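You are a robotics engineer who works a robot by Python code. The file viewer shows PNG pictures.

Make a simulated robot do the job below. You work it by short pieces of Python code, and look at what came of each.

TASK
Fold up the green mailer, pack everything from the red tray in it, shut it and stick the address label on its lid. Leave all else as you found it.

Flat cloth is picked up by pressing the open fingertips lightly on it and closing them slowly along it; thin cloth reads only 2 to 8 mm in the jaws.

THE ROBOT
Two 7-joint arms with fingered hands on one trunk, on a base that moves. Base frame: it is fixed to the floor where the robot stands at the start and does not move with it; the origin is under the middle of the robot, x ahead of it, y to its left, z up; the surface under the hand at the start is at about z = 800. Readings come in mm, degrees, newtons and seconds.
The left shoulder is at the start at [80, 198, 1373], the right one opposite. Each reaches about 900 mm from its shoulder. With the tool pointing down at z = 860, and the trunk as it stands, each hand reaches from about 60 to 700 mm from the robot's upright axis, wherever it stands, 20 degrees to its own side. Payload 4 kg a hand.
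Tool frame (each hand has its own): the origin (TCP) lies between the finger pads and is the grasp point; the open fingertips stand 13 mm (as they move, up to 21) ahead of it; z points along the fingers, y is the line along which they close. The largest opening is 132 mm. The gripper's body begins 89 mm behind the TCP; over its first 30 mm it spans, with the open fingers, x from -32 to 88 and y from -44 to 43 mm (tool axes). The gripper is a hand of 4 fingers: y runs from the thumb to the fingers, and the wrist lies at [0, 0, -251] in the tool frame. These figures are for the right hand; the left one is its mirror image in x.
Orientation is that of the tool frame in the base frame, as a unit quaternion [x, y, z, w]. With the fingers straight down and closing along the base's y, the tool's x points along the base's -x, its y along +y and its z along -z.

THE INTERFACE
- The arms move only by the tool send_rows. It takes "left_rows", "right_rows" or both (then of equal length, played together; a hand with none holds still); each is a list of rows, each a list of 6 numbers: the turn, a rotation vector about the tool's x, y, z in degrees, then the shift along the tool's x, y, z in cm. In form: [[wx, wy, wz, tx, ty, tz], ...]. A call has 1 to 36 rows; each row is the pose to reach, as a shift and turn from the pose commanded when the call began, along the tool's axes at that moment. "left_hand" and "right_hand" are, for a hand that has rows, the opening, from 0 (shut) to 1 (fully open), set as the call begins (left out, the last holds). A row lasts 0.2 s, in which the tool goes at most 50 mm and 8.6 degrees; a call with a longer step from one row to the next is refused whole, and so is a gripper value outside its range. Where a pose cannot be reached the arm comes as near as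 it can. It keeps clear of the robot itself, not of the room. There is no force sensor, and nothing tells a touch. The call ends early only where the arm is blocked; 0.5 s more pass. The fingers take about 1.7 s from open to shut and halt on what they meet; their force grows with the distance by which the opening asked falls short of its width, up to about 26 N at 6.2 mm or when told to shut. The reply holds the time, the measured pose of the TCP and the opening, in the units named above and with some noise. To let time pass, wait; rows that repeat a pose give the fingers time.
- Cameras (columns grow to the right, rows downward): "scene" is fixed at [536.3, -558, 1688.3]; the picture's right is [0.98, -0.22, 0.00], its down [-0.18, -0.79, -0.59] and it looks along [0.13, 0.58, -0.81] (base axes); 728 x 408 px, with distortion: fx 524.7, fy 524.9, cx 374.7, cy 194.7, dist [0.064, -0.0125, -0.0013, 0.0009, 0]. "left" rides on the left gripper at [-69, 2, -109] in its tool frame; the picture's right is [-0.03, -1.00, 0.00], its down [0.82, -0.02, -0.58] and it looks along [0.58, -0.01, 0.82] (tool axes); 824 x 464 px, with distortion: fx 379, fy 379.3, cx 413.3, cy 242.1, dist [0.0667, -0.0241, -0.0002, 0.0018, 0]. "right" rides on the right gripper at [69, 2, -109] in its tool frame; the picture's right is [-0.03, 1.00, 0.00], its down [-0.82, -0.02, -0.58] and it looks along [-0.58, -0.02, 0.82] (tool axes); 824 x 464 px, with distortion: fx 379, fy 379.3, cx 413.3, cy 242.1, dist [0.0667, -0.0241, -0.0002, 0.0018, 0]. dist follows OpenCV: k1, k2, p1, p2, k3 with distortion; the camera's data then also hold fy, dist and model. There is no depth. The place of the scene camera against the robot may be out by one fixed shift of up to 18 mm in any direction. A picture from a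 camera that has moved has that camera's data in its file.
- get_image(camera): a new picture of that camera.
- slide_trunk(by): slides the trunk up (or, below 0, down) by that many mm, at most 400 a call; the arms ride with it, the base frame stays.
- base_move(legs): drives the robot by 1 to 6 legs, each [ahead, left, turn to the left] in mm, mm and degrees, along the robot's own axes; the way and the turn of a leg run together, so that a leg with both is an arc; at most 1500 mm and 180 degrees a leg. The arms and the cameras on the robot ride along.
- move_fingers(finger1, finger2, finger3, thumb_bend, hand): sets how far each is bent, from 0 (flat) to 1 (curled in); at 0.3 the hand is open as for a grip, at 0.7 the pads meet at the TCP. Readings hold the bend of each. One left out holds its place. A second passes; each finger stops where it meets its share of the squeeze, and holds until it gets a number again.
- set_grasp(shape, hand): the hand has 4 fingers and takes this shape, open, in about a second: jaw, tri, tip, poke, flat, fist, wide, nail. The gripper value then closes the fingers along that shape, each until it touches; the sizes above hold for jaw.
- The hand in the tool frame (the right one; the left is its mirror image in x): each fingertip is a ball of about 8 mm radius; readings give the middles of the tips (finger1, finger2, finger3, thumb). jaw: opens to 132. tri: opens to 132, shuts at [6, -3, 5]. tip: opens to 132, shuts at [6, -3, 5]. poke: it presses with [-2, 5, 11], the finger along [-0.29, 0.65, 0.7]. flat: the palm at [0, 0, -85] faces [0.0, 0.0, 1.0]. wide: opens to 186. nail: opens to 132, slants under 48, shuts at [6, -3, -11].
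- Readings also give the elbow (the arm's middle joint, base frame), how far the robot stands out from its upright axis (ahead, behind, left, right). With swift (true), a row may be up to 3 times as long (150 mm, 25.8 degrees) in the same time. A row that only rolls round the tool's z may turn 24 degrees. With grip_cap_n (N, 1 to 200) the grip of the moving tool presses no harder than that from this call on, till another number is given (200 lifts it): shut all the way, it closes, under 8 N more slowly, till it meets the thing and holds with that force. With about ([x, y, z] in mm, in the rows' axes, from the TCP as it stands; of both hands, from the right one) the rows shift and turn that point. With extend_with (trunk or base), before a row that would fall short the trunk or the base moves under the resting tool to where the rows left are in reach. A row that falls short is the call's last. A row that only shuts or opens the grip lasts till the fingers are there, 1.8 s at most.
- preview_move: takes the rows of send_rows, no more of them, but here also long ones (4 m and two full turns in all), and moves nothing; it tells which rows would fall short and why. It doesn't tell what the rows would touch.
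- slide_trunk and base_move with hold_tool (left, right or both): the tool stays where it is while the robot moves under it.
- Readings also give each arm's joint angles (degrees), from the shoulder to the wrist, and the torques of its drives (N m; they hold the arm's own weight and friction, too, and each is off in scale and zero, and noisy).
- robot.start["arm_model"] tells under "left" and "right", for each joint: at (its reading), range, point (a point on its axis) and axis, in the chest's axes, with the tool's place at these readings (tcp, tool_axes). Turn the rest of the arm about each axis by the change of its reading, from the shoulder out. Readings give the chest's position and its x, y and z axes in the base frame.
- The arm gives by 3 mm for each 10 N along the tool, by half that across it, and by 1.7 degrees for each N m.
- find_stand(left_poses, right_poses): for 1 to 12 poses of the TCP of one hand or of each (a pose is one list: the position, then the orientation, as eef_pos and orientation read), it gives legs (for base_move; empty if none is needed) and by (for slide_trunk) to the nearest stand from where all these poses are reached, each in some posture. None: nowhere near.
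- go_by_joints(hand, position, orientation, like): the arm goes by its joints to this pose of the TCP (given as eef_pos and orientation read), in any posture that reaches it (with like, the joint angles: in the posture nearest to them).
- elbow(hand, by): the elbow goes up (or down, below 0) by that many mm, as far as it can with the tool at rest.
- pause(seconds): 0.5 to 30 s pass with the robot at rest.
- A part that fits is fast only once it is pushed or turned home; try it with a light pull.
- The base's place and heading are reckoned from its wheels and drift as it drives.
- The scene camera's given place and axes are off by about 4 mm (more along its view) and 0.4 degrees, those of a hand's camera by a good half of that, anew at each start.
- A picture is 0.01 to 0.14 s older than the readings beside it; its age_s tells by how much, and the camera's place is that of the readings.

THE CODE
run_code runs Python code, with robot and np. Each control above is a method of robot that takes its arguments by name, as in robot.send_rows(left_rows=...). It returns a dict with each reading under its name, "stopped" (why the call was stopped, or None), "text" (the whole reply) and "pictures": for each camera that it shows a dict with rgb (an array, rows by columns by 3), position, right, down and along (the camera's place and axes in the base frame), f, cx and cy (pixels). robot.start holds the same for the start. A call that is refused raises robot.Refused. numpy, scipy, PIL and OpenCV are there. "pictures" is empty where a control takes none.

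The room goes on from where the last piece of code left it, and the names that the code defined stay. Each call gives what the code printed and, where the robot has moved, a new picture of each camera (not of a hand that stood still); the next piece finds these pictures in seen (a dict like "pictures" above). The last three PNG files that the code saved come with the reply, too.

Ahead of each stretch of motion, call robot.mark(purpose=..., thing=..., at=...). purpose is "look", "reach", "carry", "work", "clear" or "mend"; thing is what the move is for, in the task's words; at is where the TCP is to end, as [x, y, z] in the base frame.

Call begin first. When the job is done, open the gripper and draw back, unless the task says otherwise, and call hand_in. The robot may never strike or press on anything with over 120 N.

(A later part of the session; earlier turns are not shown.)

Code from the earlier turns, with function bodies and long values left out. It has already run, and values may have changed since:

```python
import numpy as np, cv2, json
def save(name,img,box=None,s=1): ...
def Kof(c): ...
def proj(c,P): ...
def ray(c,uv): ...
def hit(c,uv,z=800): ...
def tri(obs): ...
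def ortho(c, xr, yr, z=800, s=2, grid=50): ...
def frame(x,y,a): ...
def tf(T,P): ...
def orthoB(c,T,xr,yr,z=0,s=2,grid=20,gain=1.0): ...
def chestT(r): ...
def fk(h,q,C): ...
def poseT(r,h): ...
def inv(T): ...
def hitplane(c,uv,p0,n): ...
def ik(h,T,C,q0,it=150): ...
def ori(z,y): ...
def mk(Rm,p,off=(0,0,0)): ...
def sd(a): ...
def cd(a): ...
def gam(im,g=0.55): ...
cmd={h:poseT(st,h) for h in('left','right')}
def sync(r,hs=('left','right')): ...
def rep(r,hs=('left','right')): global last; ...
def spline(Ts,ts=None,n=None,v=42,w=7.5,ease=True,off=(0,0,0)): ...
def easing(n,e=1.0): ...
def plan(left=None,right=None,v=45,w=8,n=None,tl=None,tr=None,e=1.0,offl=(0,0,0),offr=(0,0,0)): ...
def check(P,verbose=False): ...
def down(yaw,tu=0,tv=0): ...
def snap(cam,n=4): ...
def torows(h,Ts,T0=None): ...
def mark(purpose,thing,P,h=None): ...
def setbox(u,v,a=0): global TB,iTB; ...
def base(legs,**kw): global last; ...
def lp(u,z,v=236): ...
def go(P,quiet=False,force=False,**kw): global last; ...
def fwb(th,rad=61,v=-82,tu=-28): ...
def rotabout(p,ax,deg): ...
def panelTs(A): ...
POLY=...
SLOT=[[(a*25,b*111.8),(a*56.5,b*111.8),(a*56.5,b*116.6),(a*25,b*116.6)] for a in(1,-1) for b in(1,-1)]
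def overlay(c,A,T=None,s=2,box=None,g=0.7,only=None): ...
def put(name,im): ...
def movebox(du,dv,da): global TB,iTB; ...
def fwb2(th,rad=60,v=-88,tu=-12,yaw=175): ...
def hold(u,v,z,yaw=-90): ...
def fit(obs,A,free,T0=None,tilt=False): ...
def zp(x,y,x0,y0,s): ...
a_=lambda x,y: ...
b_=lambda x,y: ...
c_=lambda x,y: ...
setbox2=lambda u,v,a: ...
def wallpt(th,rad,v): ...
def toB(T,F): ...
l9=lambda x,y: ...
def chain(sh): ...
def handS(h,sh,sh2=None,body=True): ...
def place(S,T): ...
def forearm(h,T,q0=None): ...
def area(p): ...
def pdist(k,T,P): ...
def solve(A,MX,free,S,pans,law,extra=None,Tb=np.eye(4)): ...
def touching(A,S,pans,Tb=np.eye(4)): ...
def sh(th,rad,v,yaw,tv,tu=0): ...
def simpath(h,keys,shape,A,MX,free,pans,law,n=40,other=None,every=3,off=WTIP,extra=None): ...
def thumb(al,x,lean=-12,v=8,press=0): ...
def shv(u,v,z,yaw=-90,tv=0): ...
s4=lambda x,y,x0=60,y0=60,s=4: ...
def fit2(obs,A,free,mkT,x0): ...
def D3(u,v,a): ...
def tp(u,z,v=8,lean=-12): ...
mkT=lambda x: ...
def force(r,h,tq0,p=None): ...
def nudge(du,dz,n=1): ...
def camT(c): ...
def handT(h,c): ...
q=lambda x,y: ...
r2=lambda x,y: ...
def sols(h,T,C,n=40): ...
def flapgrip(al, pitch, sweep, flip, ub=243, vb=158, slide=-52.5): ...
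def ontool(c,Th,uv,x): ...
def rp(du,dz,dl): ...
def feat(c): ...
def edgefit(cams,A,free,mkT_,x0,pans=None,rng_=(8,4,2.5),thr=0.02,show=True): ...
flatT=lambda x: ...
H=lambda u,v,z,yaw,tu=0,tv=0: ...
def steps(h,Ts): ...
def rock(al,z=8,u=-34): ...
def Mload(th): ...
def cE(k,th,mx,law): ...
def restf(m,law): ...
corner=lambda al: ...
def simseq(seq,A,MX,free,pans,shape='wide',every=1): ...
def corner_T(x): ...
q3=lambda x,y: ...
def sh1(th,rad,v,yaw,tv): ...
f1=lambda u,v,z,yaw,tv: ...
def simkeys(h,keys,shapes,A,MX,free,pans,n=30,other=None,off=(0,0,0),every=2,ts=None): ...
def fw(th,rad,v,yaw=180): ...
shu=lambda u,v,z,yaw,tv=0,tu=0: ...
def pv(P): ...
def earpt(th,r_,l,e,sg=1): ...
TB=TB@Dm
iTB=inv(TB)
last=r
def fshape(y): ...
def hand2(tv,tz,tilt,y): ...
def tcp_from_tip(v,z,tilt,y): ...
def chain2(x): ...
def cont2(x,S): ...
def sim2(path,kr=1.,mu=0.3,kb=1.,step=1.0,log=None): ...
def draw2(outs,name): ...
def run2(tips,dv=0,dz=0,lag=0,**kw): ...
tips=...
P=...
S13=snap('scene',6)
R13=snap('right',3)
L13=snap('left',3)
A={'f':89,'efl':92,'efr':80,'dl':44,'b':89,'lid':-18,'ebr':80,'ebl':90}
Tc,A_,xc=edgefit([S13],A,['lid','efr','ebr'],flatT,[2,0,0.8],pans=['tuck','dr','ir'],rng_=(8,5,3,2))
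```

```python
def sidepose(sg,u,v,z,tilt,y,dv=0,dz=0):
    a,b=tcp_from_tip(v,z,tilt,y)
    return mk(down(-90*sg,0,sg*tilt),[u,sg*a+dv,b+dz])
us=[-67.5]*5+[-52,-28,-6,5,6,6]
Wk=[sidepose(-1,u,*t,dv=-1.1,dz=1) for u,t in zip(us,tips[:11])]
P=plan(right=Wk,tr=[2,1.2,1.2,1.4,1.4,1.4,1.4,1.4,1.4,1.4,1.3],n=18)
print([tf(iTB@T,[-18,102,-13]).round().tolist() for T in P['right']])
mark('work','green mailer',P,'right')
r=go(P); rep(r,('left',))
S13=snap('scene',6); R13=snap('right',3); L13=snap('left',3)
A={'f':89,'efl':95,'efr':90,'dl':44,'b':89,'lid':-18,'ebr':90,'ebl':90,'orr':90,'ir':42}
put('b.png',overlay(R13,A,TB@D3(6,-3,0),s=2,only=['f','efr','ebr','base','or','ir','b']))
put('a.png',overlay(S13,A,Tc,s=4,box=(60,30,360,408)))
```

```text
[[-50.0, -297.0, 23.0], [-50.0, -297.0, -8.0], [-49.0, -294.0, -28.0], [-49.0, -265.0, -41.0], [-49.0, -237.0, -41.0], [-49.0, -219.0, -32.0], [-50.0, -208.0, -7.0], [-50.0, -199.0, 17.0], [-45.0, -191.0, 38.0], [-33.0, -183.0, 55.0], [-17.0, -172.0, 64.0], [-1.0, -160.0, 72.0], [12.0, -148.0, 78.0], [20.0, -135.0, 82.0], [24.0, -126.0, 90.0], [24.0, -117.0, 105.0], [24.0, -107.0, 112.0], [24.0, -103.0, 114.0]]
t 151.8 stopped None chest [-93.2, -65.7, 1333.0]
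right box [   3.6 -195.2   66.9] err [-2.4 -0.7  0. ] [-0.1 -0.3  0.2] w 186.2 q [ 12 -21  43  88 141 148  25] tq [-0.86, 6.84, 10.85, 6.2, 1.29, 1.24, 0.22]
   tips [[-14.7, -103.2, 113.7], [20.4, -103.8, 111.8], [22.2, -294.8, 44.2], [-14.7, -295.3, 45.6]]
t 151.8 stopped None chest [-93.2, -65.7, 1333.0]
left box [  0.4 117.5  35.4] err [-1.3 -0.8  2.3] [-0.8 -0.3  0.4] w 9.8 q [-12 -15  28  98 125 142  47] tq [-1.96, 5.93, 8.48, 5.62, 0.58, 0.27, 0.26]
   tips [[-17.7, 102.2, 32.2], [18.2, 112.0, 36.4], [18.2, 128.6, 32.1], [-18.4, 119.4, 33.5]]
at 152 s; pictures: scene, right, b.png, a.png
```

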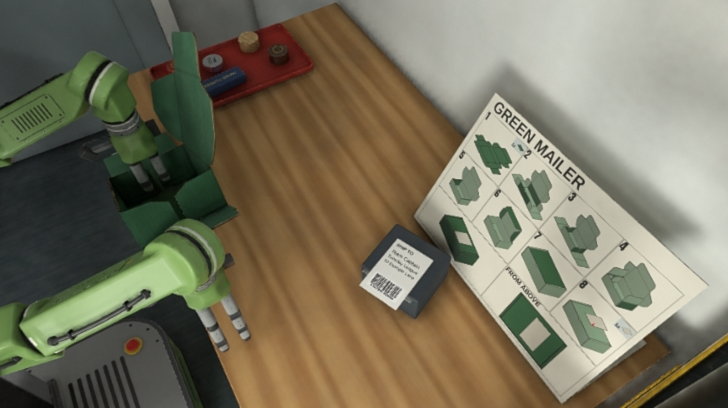

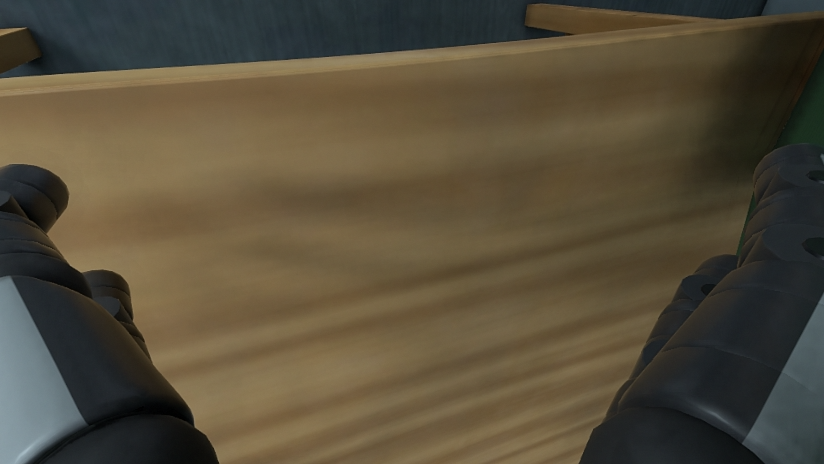

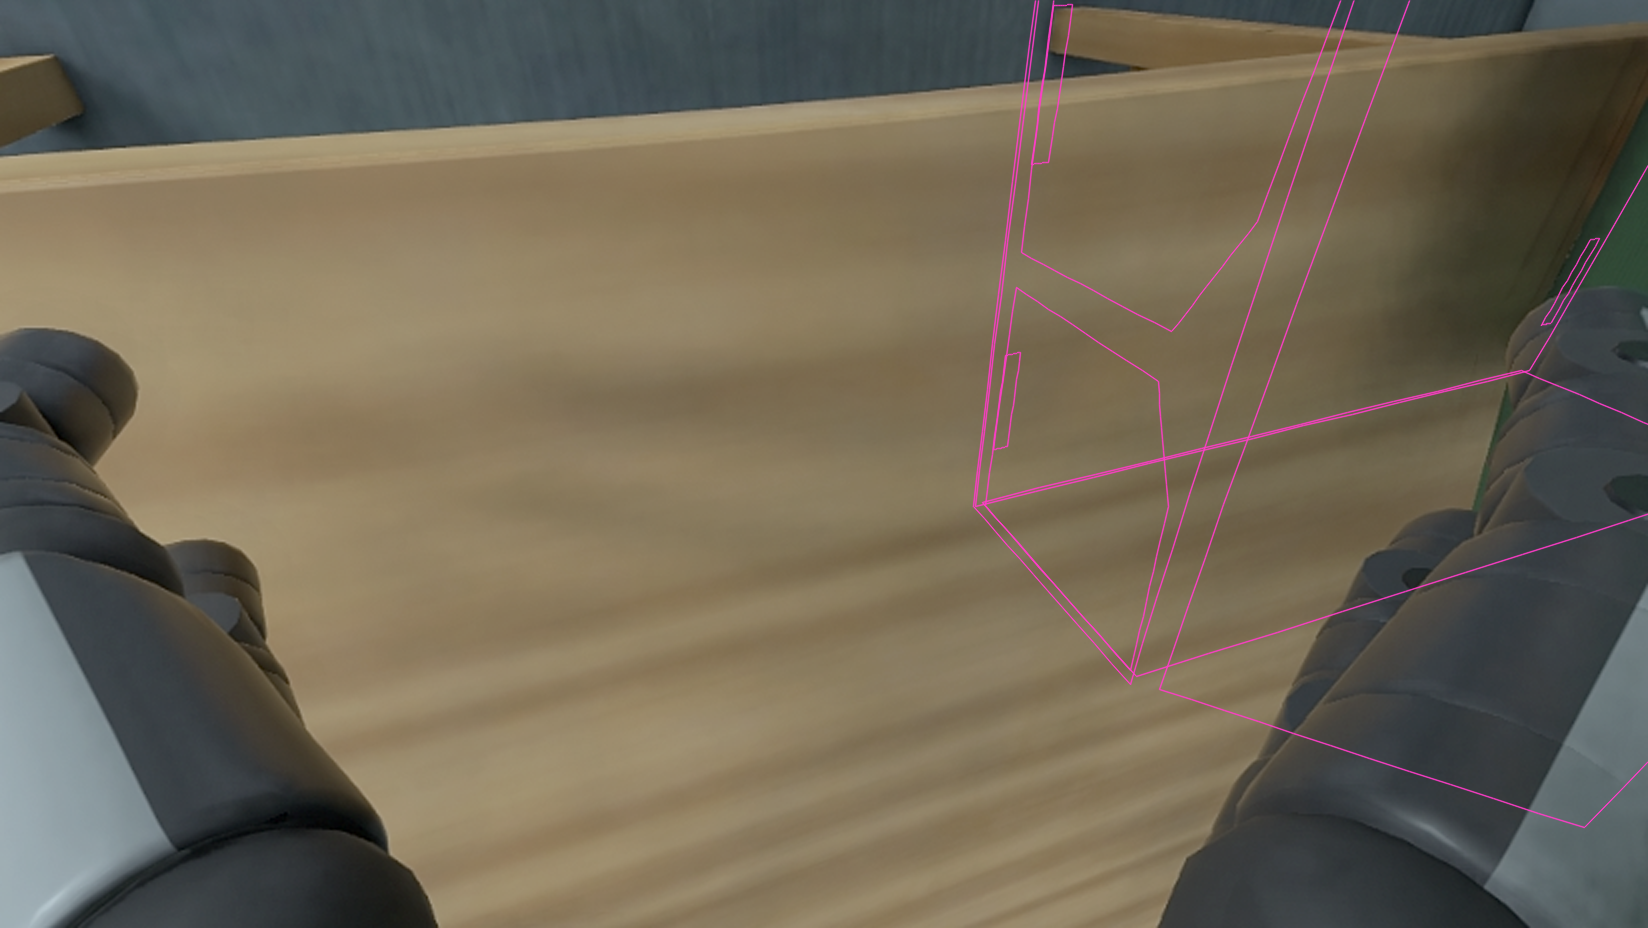

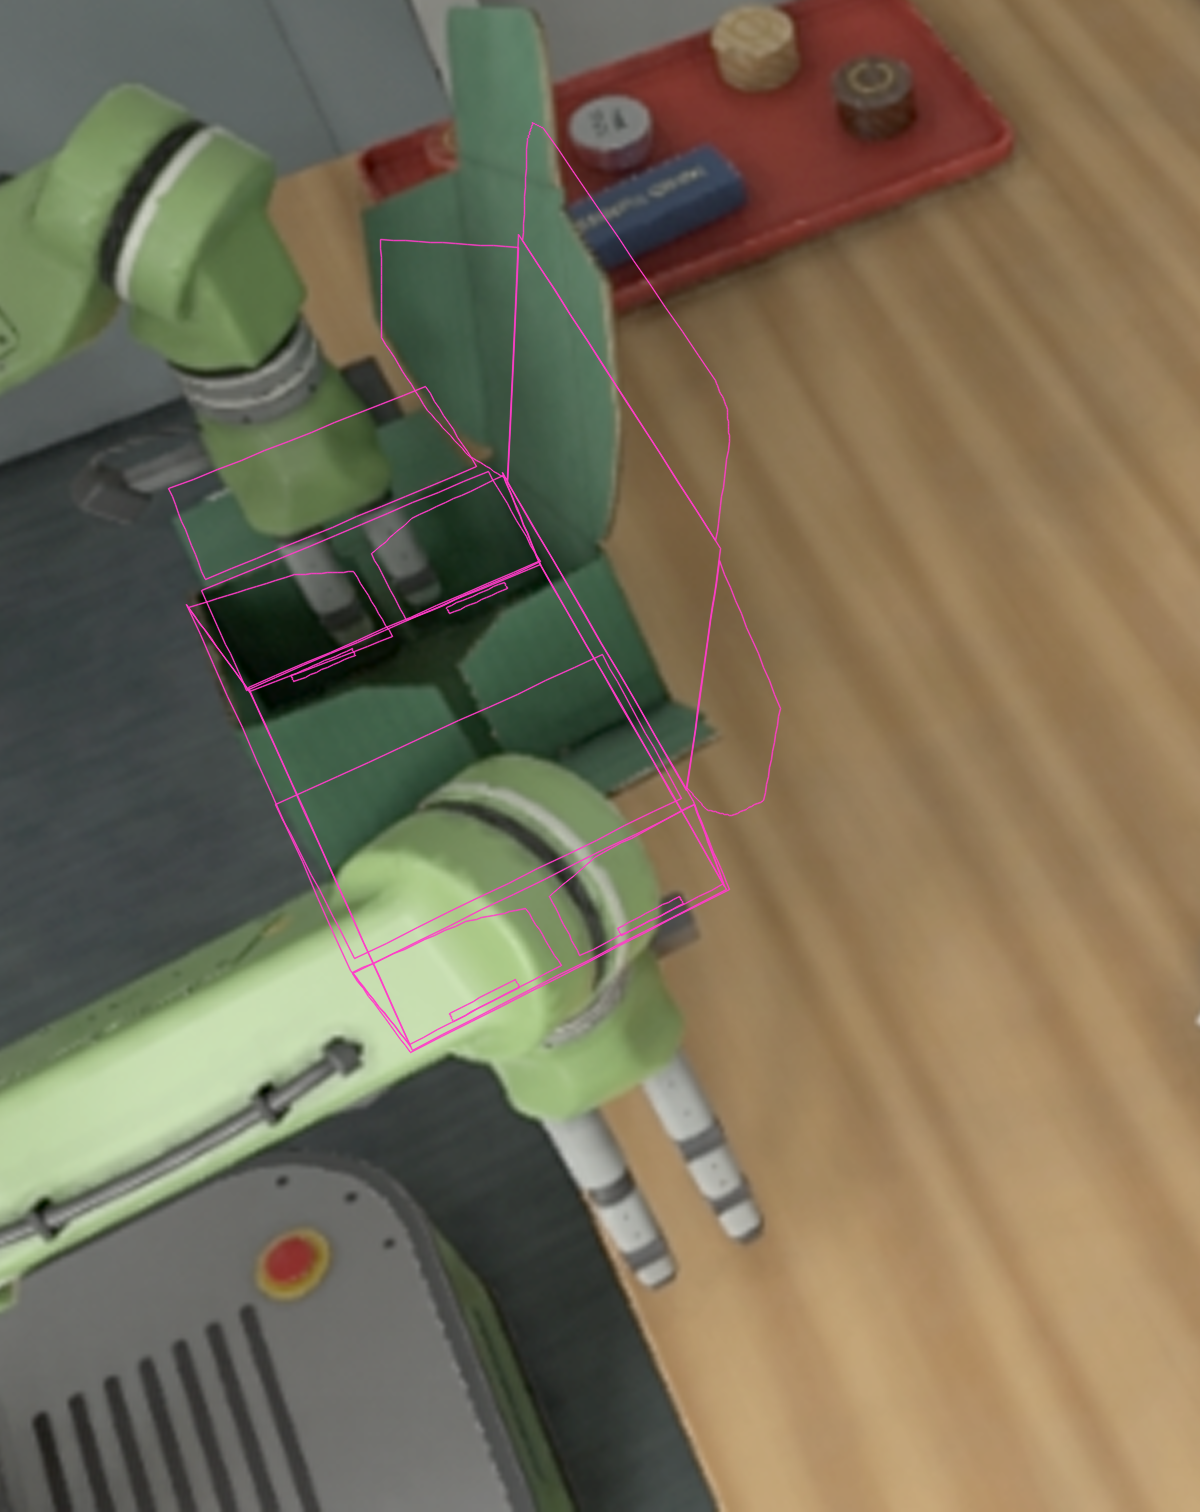

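```python
put('a.png',cv2.resize(gam(S13['rgb'],0.6)[20:260,90:270],None,fx=6,fy=6,interpolation=cv2.INTER_CUBIC))
put('b.png',cv2.resize(gam(L13['rgb'],0.6),None,fx=2,fy=2,interpolation=cv2.INTER_CUBIC))
q4=lambda x,y:s4(x,y,60,30,4)
rollT=lambda x:TB@D3(x[0],x[1],x[2])@np.array([[1,0,0,0],[0,1,0,0],[0,0,1,x[4]],[0,0,0,1.]])@rotabout([0,120.5,0],[-1,0,0],x[3])
obs=[(S13,'b',(152,-117.5),q4(603,548)),(S13,'base',(77,-119),q4(670,702)),(S13,'f',(-152,-117.5),q4(243,729)),(S13,'ebr',(134,-190),q4(461,668)),(S13,'efr',(-134,-190),q4(432,687)),(S13,'dl',(272,175),q4(362,212)),(S13,'lid',(300,110),q4(456,174)),(S13,'lid',(300,-108),q4(562,200)),(S13,'f',(-152,117.5),q4(196,598))]
Tr,Ar,xr=fit2(obs,{**A,'ebr':82,'efr':82},['lid','ebr','efr'],rollT,[0,0,0,30,0])
put('c.png',overlay(S13,{**Ar,'orr':35,'ir':15,'ol':xr[3]},Tr,s=4,box=(60,10,360,330)))
print(last['text'])
```

```text
pose [  9.9 -11.5   3.5  31.5 -11.7] {'lid': -19.5, 'ebr': 86.0, 'efr': 79.2} res [-0.4  1.2  0.6 -0.9 -0.7 -0.4  0.1 -0.1  1.   0.  -1.1  2.5  1.9 -1.7
 -0.2  0.2 -1.  -0.9]
clock: 151.8
left_eef_pos: [243.9, 189.5, 835.4]
left_orientation: [0.985, 0.172, 0.004, 0.006]
left_width: 9.8
left_shape: wide
left_bend: [0.67, 0.73, 0.7, 0.73]
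left_fingertips: [[-18.2, 15.1, 3.3], [17.8, 5.6, -0.8], [17.9, -11.1, 3.3], [-18.8, -2.1, 1.8]]
left_joint angles: [-11.5, -14.8, 27.7, 97.6, 125.3, 142.1, 46.8]
left_joint torques: [-1.96, 5.93, 8.48, 5.62, 0.58, 0.27, 0.26]
left_elbow: [-54.1, 149.0, 1017.8]
right_eef_pos: [350.8, -104.3, 866.9]
right_orientation: [-0.168, 0.971, 0.171, -0.027]
right_width: 186.2
right_shape: wide
right_bend: [0.02, 0.01, 0.02, 0.0]
right_fingertips: [[17.8, 102.5, -12.7], [-17.3, 101.1, -11.0], [-18.1, -101.5, -12.6], [18.8, -101.3, -14.2]]
right_joint angles: [12.3, -21.3, 43.2, 87.8, 141.3, 147.6, 25.2]
right_joint torques: [-0.86, 6.84, 10.85, 6.2, 1.29, 1.24, 0.22]
right_elbow: [82.3, -220.9, 1033.5]
right joints allow a turn about the tool's z of: [150.0, -200.0]
trunk travel left (down, up): [-743.0, 97.0]
robot x, y, heading: [-96.3, -63.6, 19.1]
stands out: [467.0, 275.0, 277.0, 324.0]
chest position: [-93.2, -65.7, 1333.0]
chest axes: [[0.9437, 0.3307, -0.0014], [-0.3307, 0.9437, 0.0003], [0.0014, 0.0002, 1.0]]
at 152 s; pictures: a.png, b.png, c.png
```

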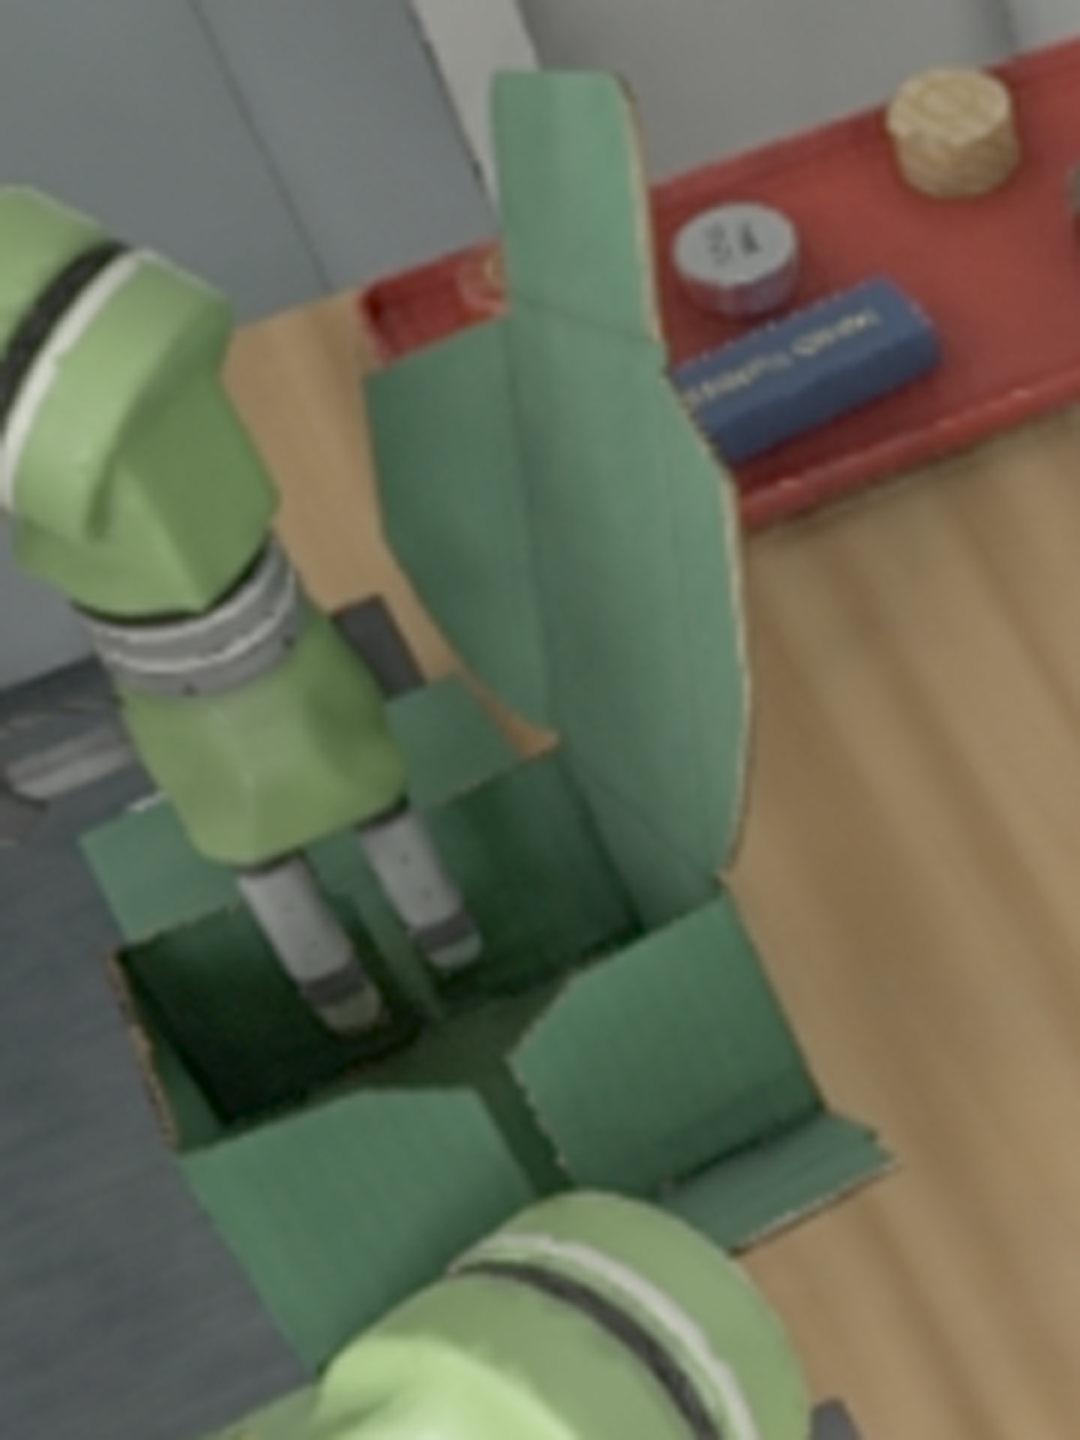

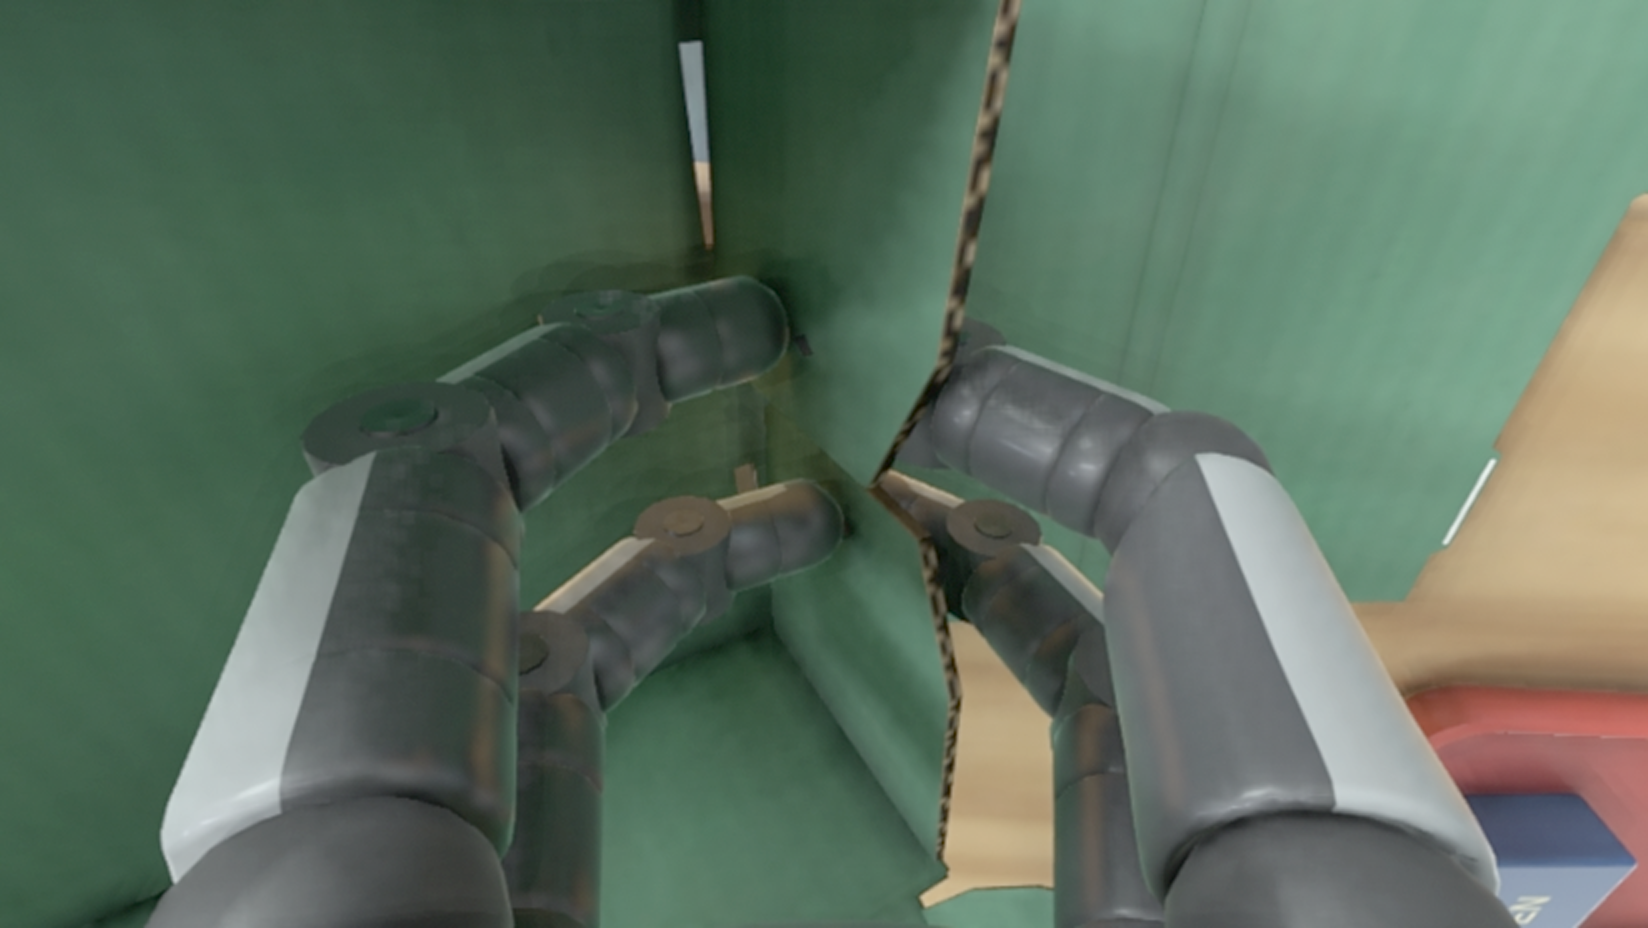

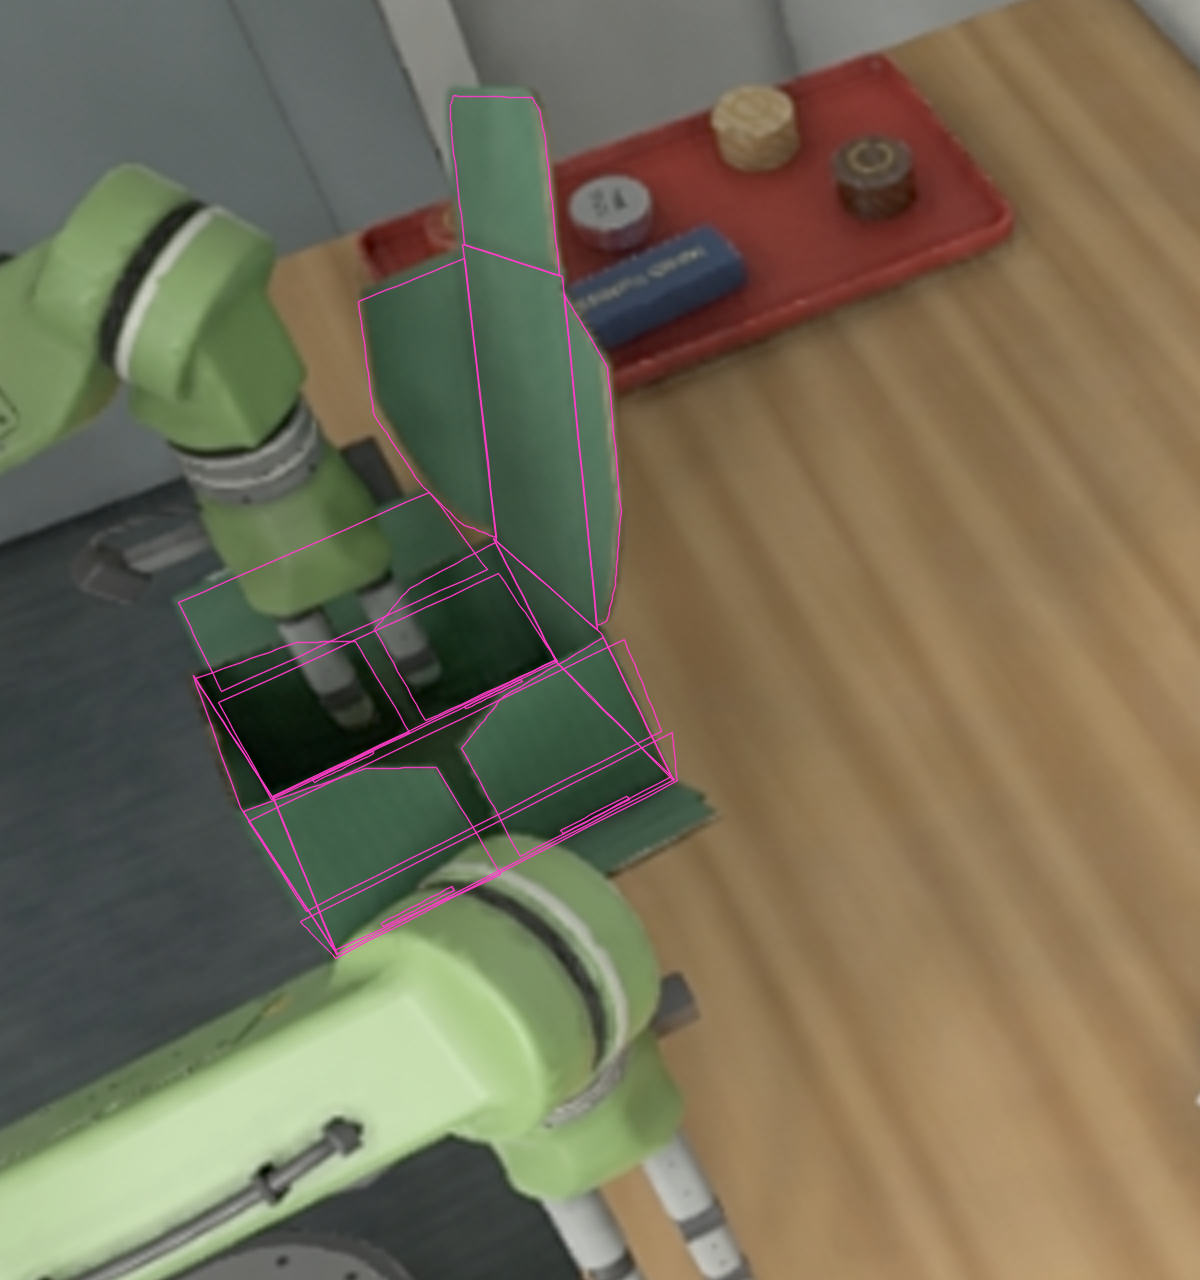

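```python
print(SLOT)
POLY['il']=[(-74,203),(74,203),(71.5,274.5),(-71.5,274.5)]; POLY['ir']=[(u,-v) for u,v in POLY['il']]
POLY['ol']=[(-78,120.5),(78,120.5),(78,196),(-78,196)]; POLY['or']=[(u,-v) for u,v in POLY['ol']]
obs2=obs+[(L13,'base',(-56,112),r2(680,41)),(L13,'base',(-56,116),r2(702,40)),(L13,'base',(25,112),r2(735,467)),(L13,'base',(75.7,116.3),r2(772,628)),(L13,'il',(71.5,274.5),r2(1408,600)),(L13,'b',(152,116),r2(943,872)),(L13,'efl',(-134,190),r2(875,487))]
rollT2=lambda x:rollT(x[:5])@rotabout([0,0,0],[0,1,0],x[5])
Tr,Ar,xr=fit2(obs2,{**A,'ebr':82,'efr':82,'ol':30},['lid','ebr','efr','ol','efl','b','f'],rollT2,[0,-15,0,30,0,0])
print('pinch in box',tf(inv(Tr)@poseT(last,'left'),last['left_fingertips']).round(1))
print('right tips in box',tf(inv(Tr)@poseT(last,'right'),last['right_fingertips']).round(1))
put('b.png',overlay(L13,Ar,Tr,s=2,only=['f','efl','ebl','base','ol','il','b']))
put('c.png',overlay(S13,{**Ar,'orr':22,'ir':5},Tr,s=4,box=(60,10,360,330)))
```

```text
[[(25, 111.8), (56.5, 111.8), (56.5, 116.6), (25, 116.6)], [(25, -111.8), (56.5, -111.8), (56.5, -116.6), (25, -116.6)], [(-25, 111.8), (-56.5, 111.8), (-56.5, 116.6), (-25, 116.6)], [(-25, -111.8), (-56.5, -111.8), (-56.5, -116.6), (-25, -116.6)]]
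pose [  9.2 -19.6   3.6  31.1  -2.2  -1. ] {'lid': -20.1, 'ebr': 85.9, 'efr': 96.9, 'ol': 32.0, 'efl': 93.4, 'b': 88.1, 'f': 91.7} res [-0.5  1.1  0.8 -0.6  0.3  0.8 -0.3  0.3  0.9 -1.3 -2.1  0.3  1.5 -3.7
  0.3 -1.  -0.8 -0.6  0.1  0.1  0.4 -0.1  0.2  0.  -0.2 -1.3 -1.   0.9
  0.   0.1 -0.7 -2.1]
pinch in box [[-18.6 105.   31.2]
 [ 17.9 109.3  38. ]
 [ 19.1 125.8  42.9]
 [-18.1 119.1  41.2]]
right tips in box [[ -29.1 -112.8   -4.8]
 [   5.8 -114.2   -8.5]
 [  -7.1 -242.6 -164.6]
 [ -43.9 -241.8 -161.9]]
at 152 s; pictures: b.png, c.png
```

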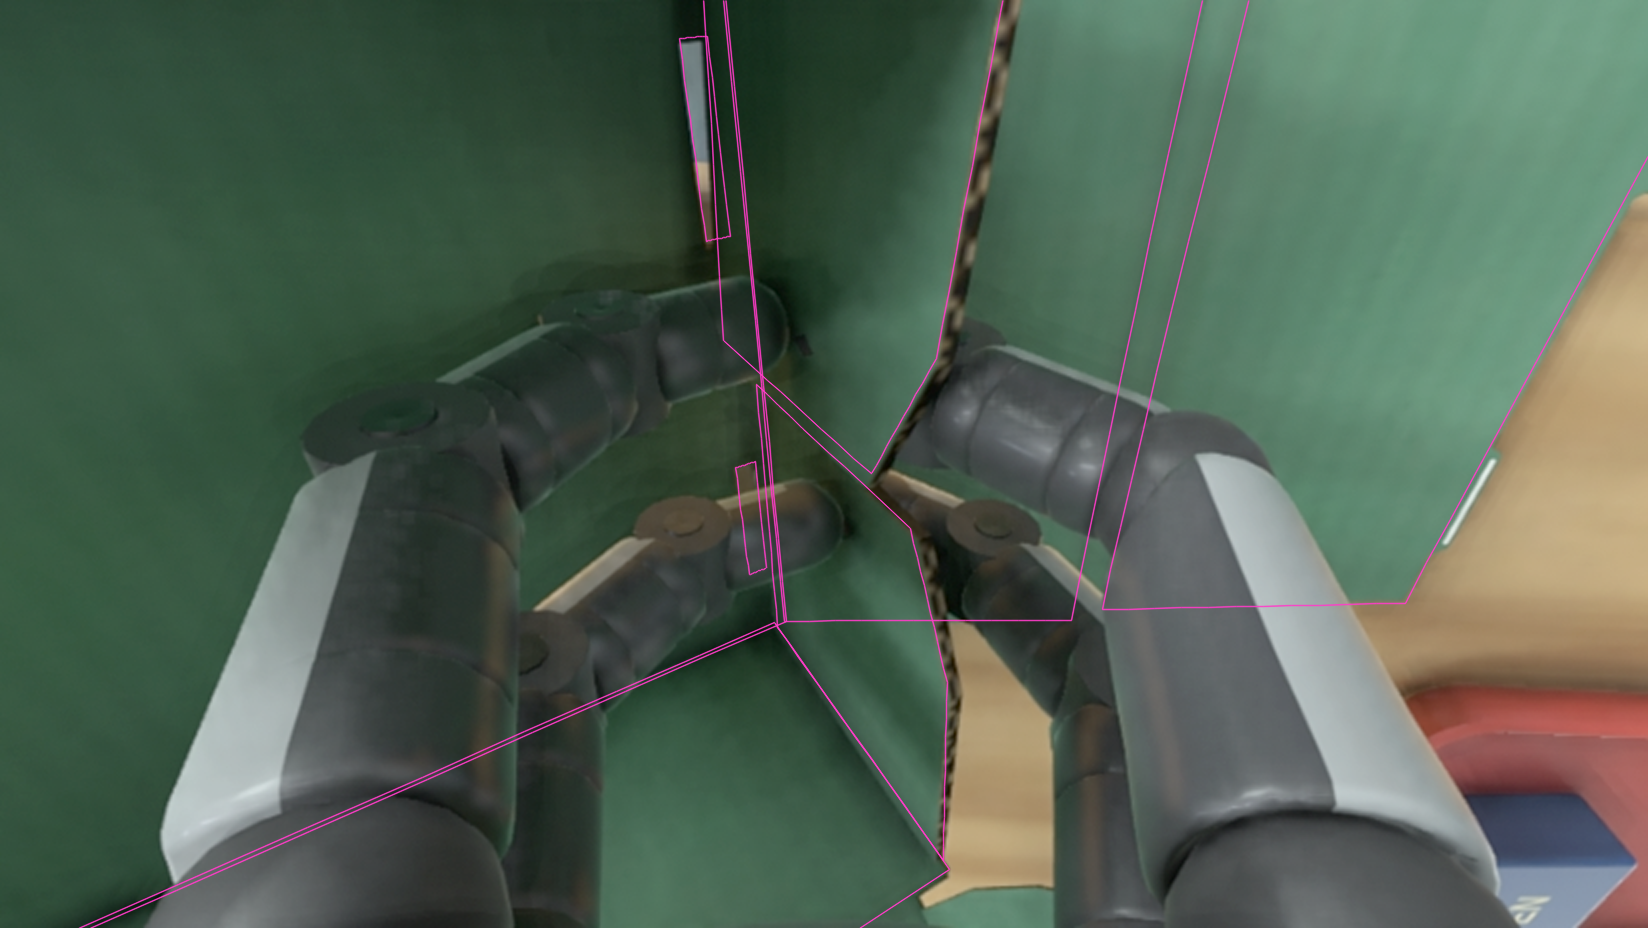

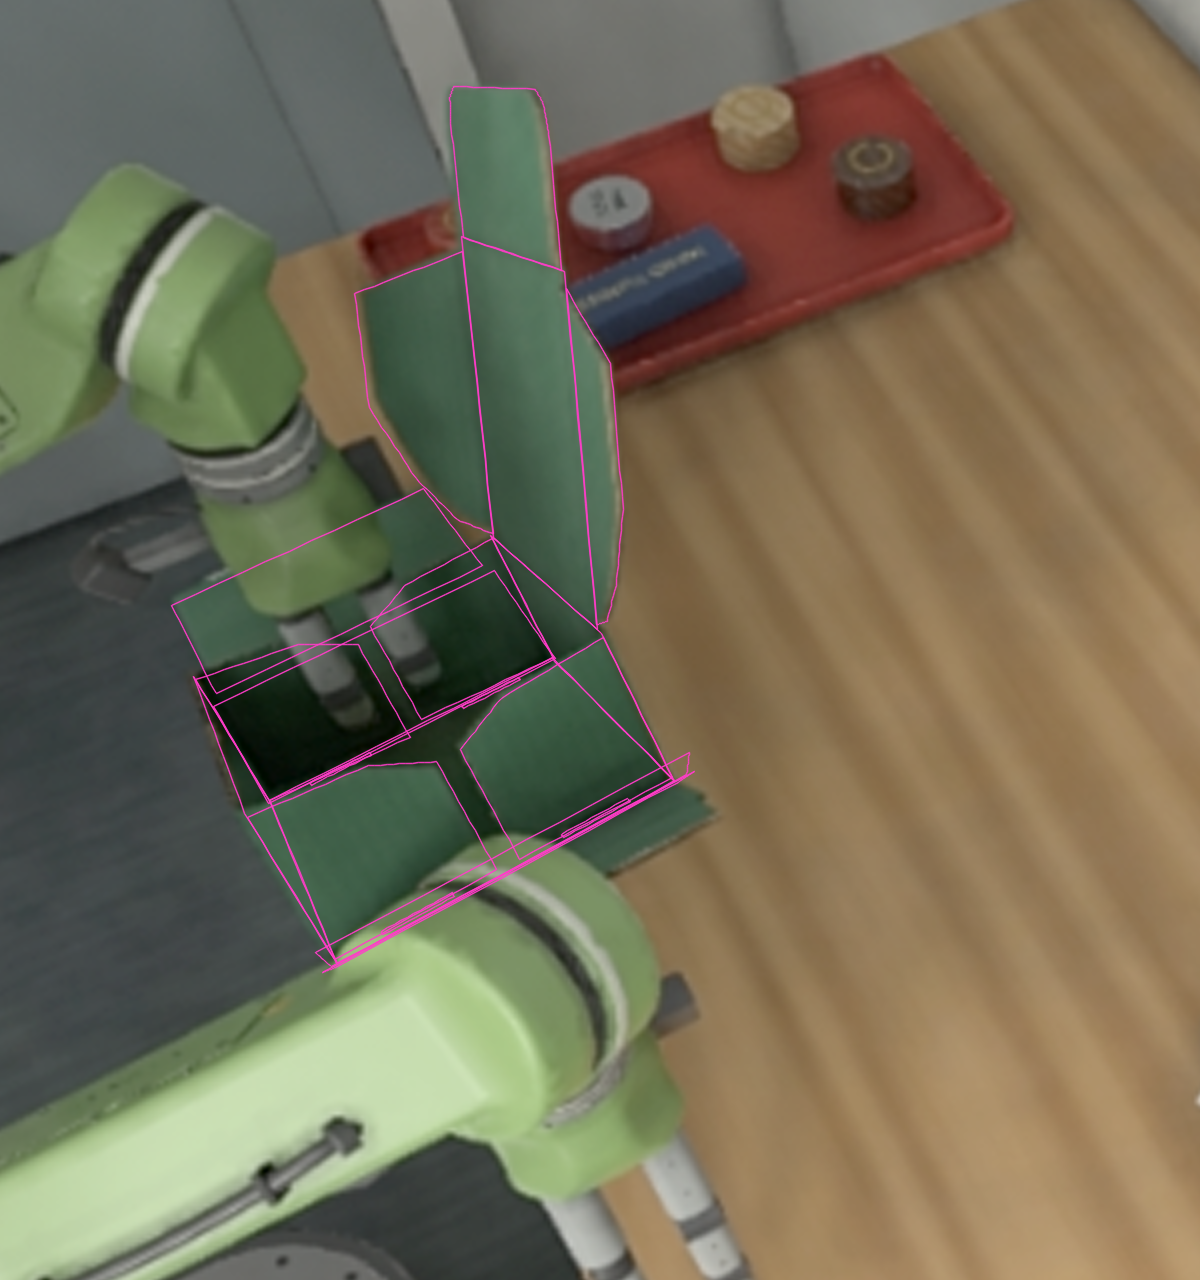

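```python
movebox(9.2,-19.6,3.6)
print(tf(iTB@cmd['right'],[0,102,-13]).round(1),tf(iTB@cmd['left'],[0,0,5]).round(1))
Wk=[sidepose(-1,u,*t,dv=-1,dz=1) for u,t in zip([-8,-4,0,2],[(150,120,18,102),(188,117,16,102),(203,96,14,102),(205,73,12,102)])]
fR,_=spline([iTB@cmd['right']]+Wk,[2.5,2.5,3,3])
TL0=iTB@cmd['left']; rho=[0,0,1.5,5,9.5,14,18.5,23,27,30,31]
Wl=[rotabout([0,120.5,0],[1,0,0],a)@TL0 for a in rho]
for T,a in zip(Wl,rho): T[2,3]-=1.5*a/31
P={'left':[TB@T for T in Wl],'right':[TB@fR(s) for s in easing(11)]}
print(steps('left',P['left']),steps('right',P['right']),Wl[-1].round(2))
mark('mend','green mailer',P,'right')
r=go(P)
S13=snap('scene',6); R13=snap('right',3); L13=snap('left',3)
A={'f':90,'efl':93,'efr':85,'dl':44,'b':88,'lid':-19,'ebr':85,'ebl':90,'orr':45,'ir':5,'ol':15}
put('b.png',overlay(L13,A,TB,s=2,only=['f','efl','ebl','base','ol','il','b']))
put('a.png',overlay(S13,A,TB,s=4,box=(60,30,360,408)))
```

```text
box in table frame [-157.6  -12.6] 3.9
[ -8.4 -83.1 114. ] [  1.2 138.1  28.1]
(np.float64(2.9255423246353005), np.float64(4.5000000000000036)) (np.float64(33.51255060121002), np.float64(2.1686542873563277)) [[ 1.0000e+00 -6.0000e-02  0.0000e+00  1.1600e+00]
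 [-5.0000e-02 -8.6000e-01  5.2000e-01  1.1853e+02]
 [-3.0000e-02 -5.1000e-01 -8.6000e-01  3.5950e+01]
 [ 0.0000e+00  0.0000e+00  0.0000e+00  1.0000e+00]]
t 154.5 stopped None chest [-92.5, -65.2, 1336.2]
left box [ -0.3 115.2  39.9] err [-1.5 -3.3  3.9] [-1.2  0.1  0.4] w 8.6 q [-33  -9  39  70  86 157  47] tq [-1.97, 8.59, 10.53, 5.36, -0.14, -0.26, 0.29]
   tips [[-19.8, 104.7, 29.1], [17.0, 110.1, 37.2], [18.2, 125.7, 42.0], [-18.4, 117.6, 39.3]]
right box [   1.6 -303.8   38.9] err [-0.4 -0.8 -1.2] [-0.1 -0.1  0.1] w 186.3 q [ 25 -10  41  73 137 141  10] tq [0.21, 8.17, 11.6, 5.8, 0.19, 0.5, 0.05]
   tips [[-16.1, -205.8, 73.3], [19.6, -209.7, 66.9], [19.9, -405.7, 30.3], [-17.1, -405.9, 31.8]]
at 154 s; pictures: scene, right, left, b.png, a.png
```

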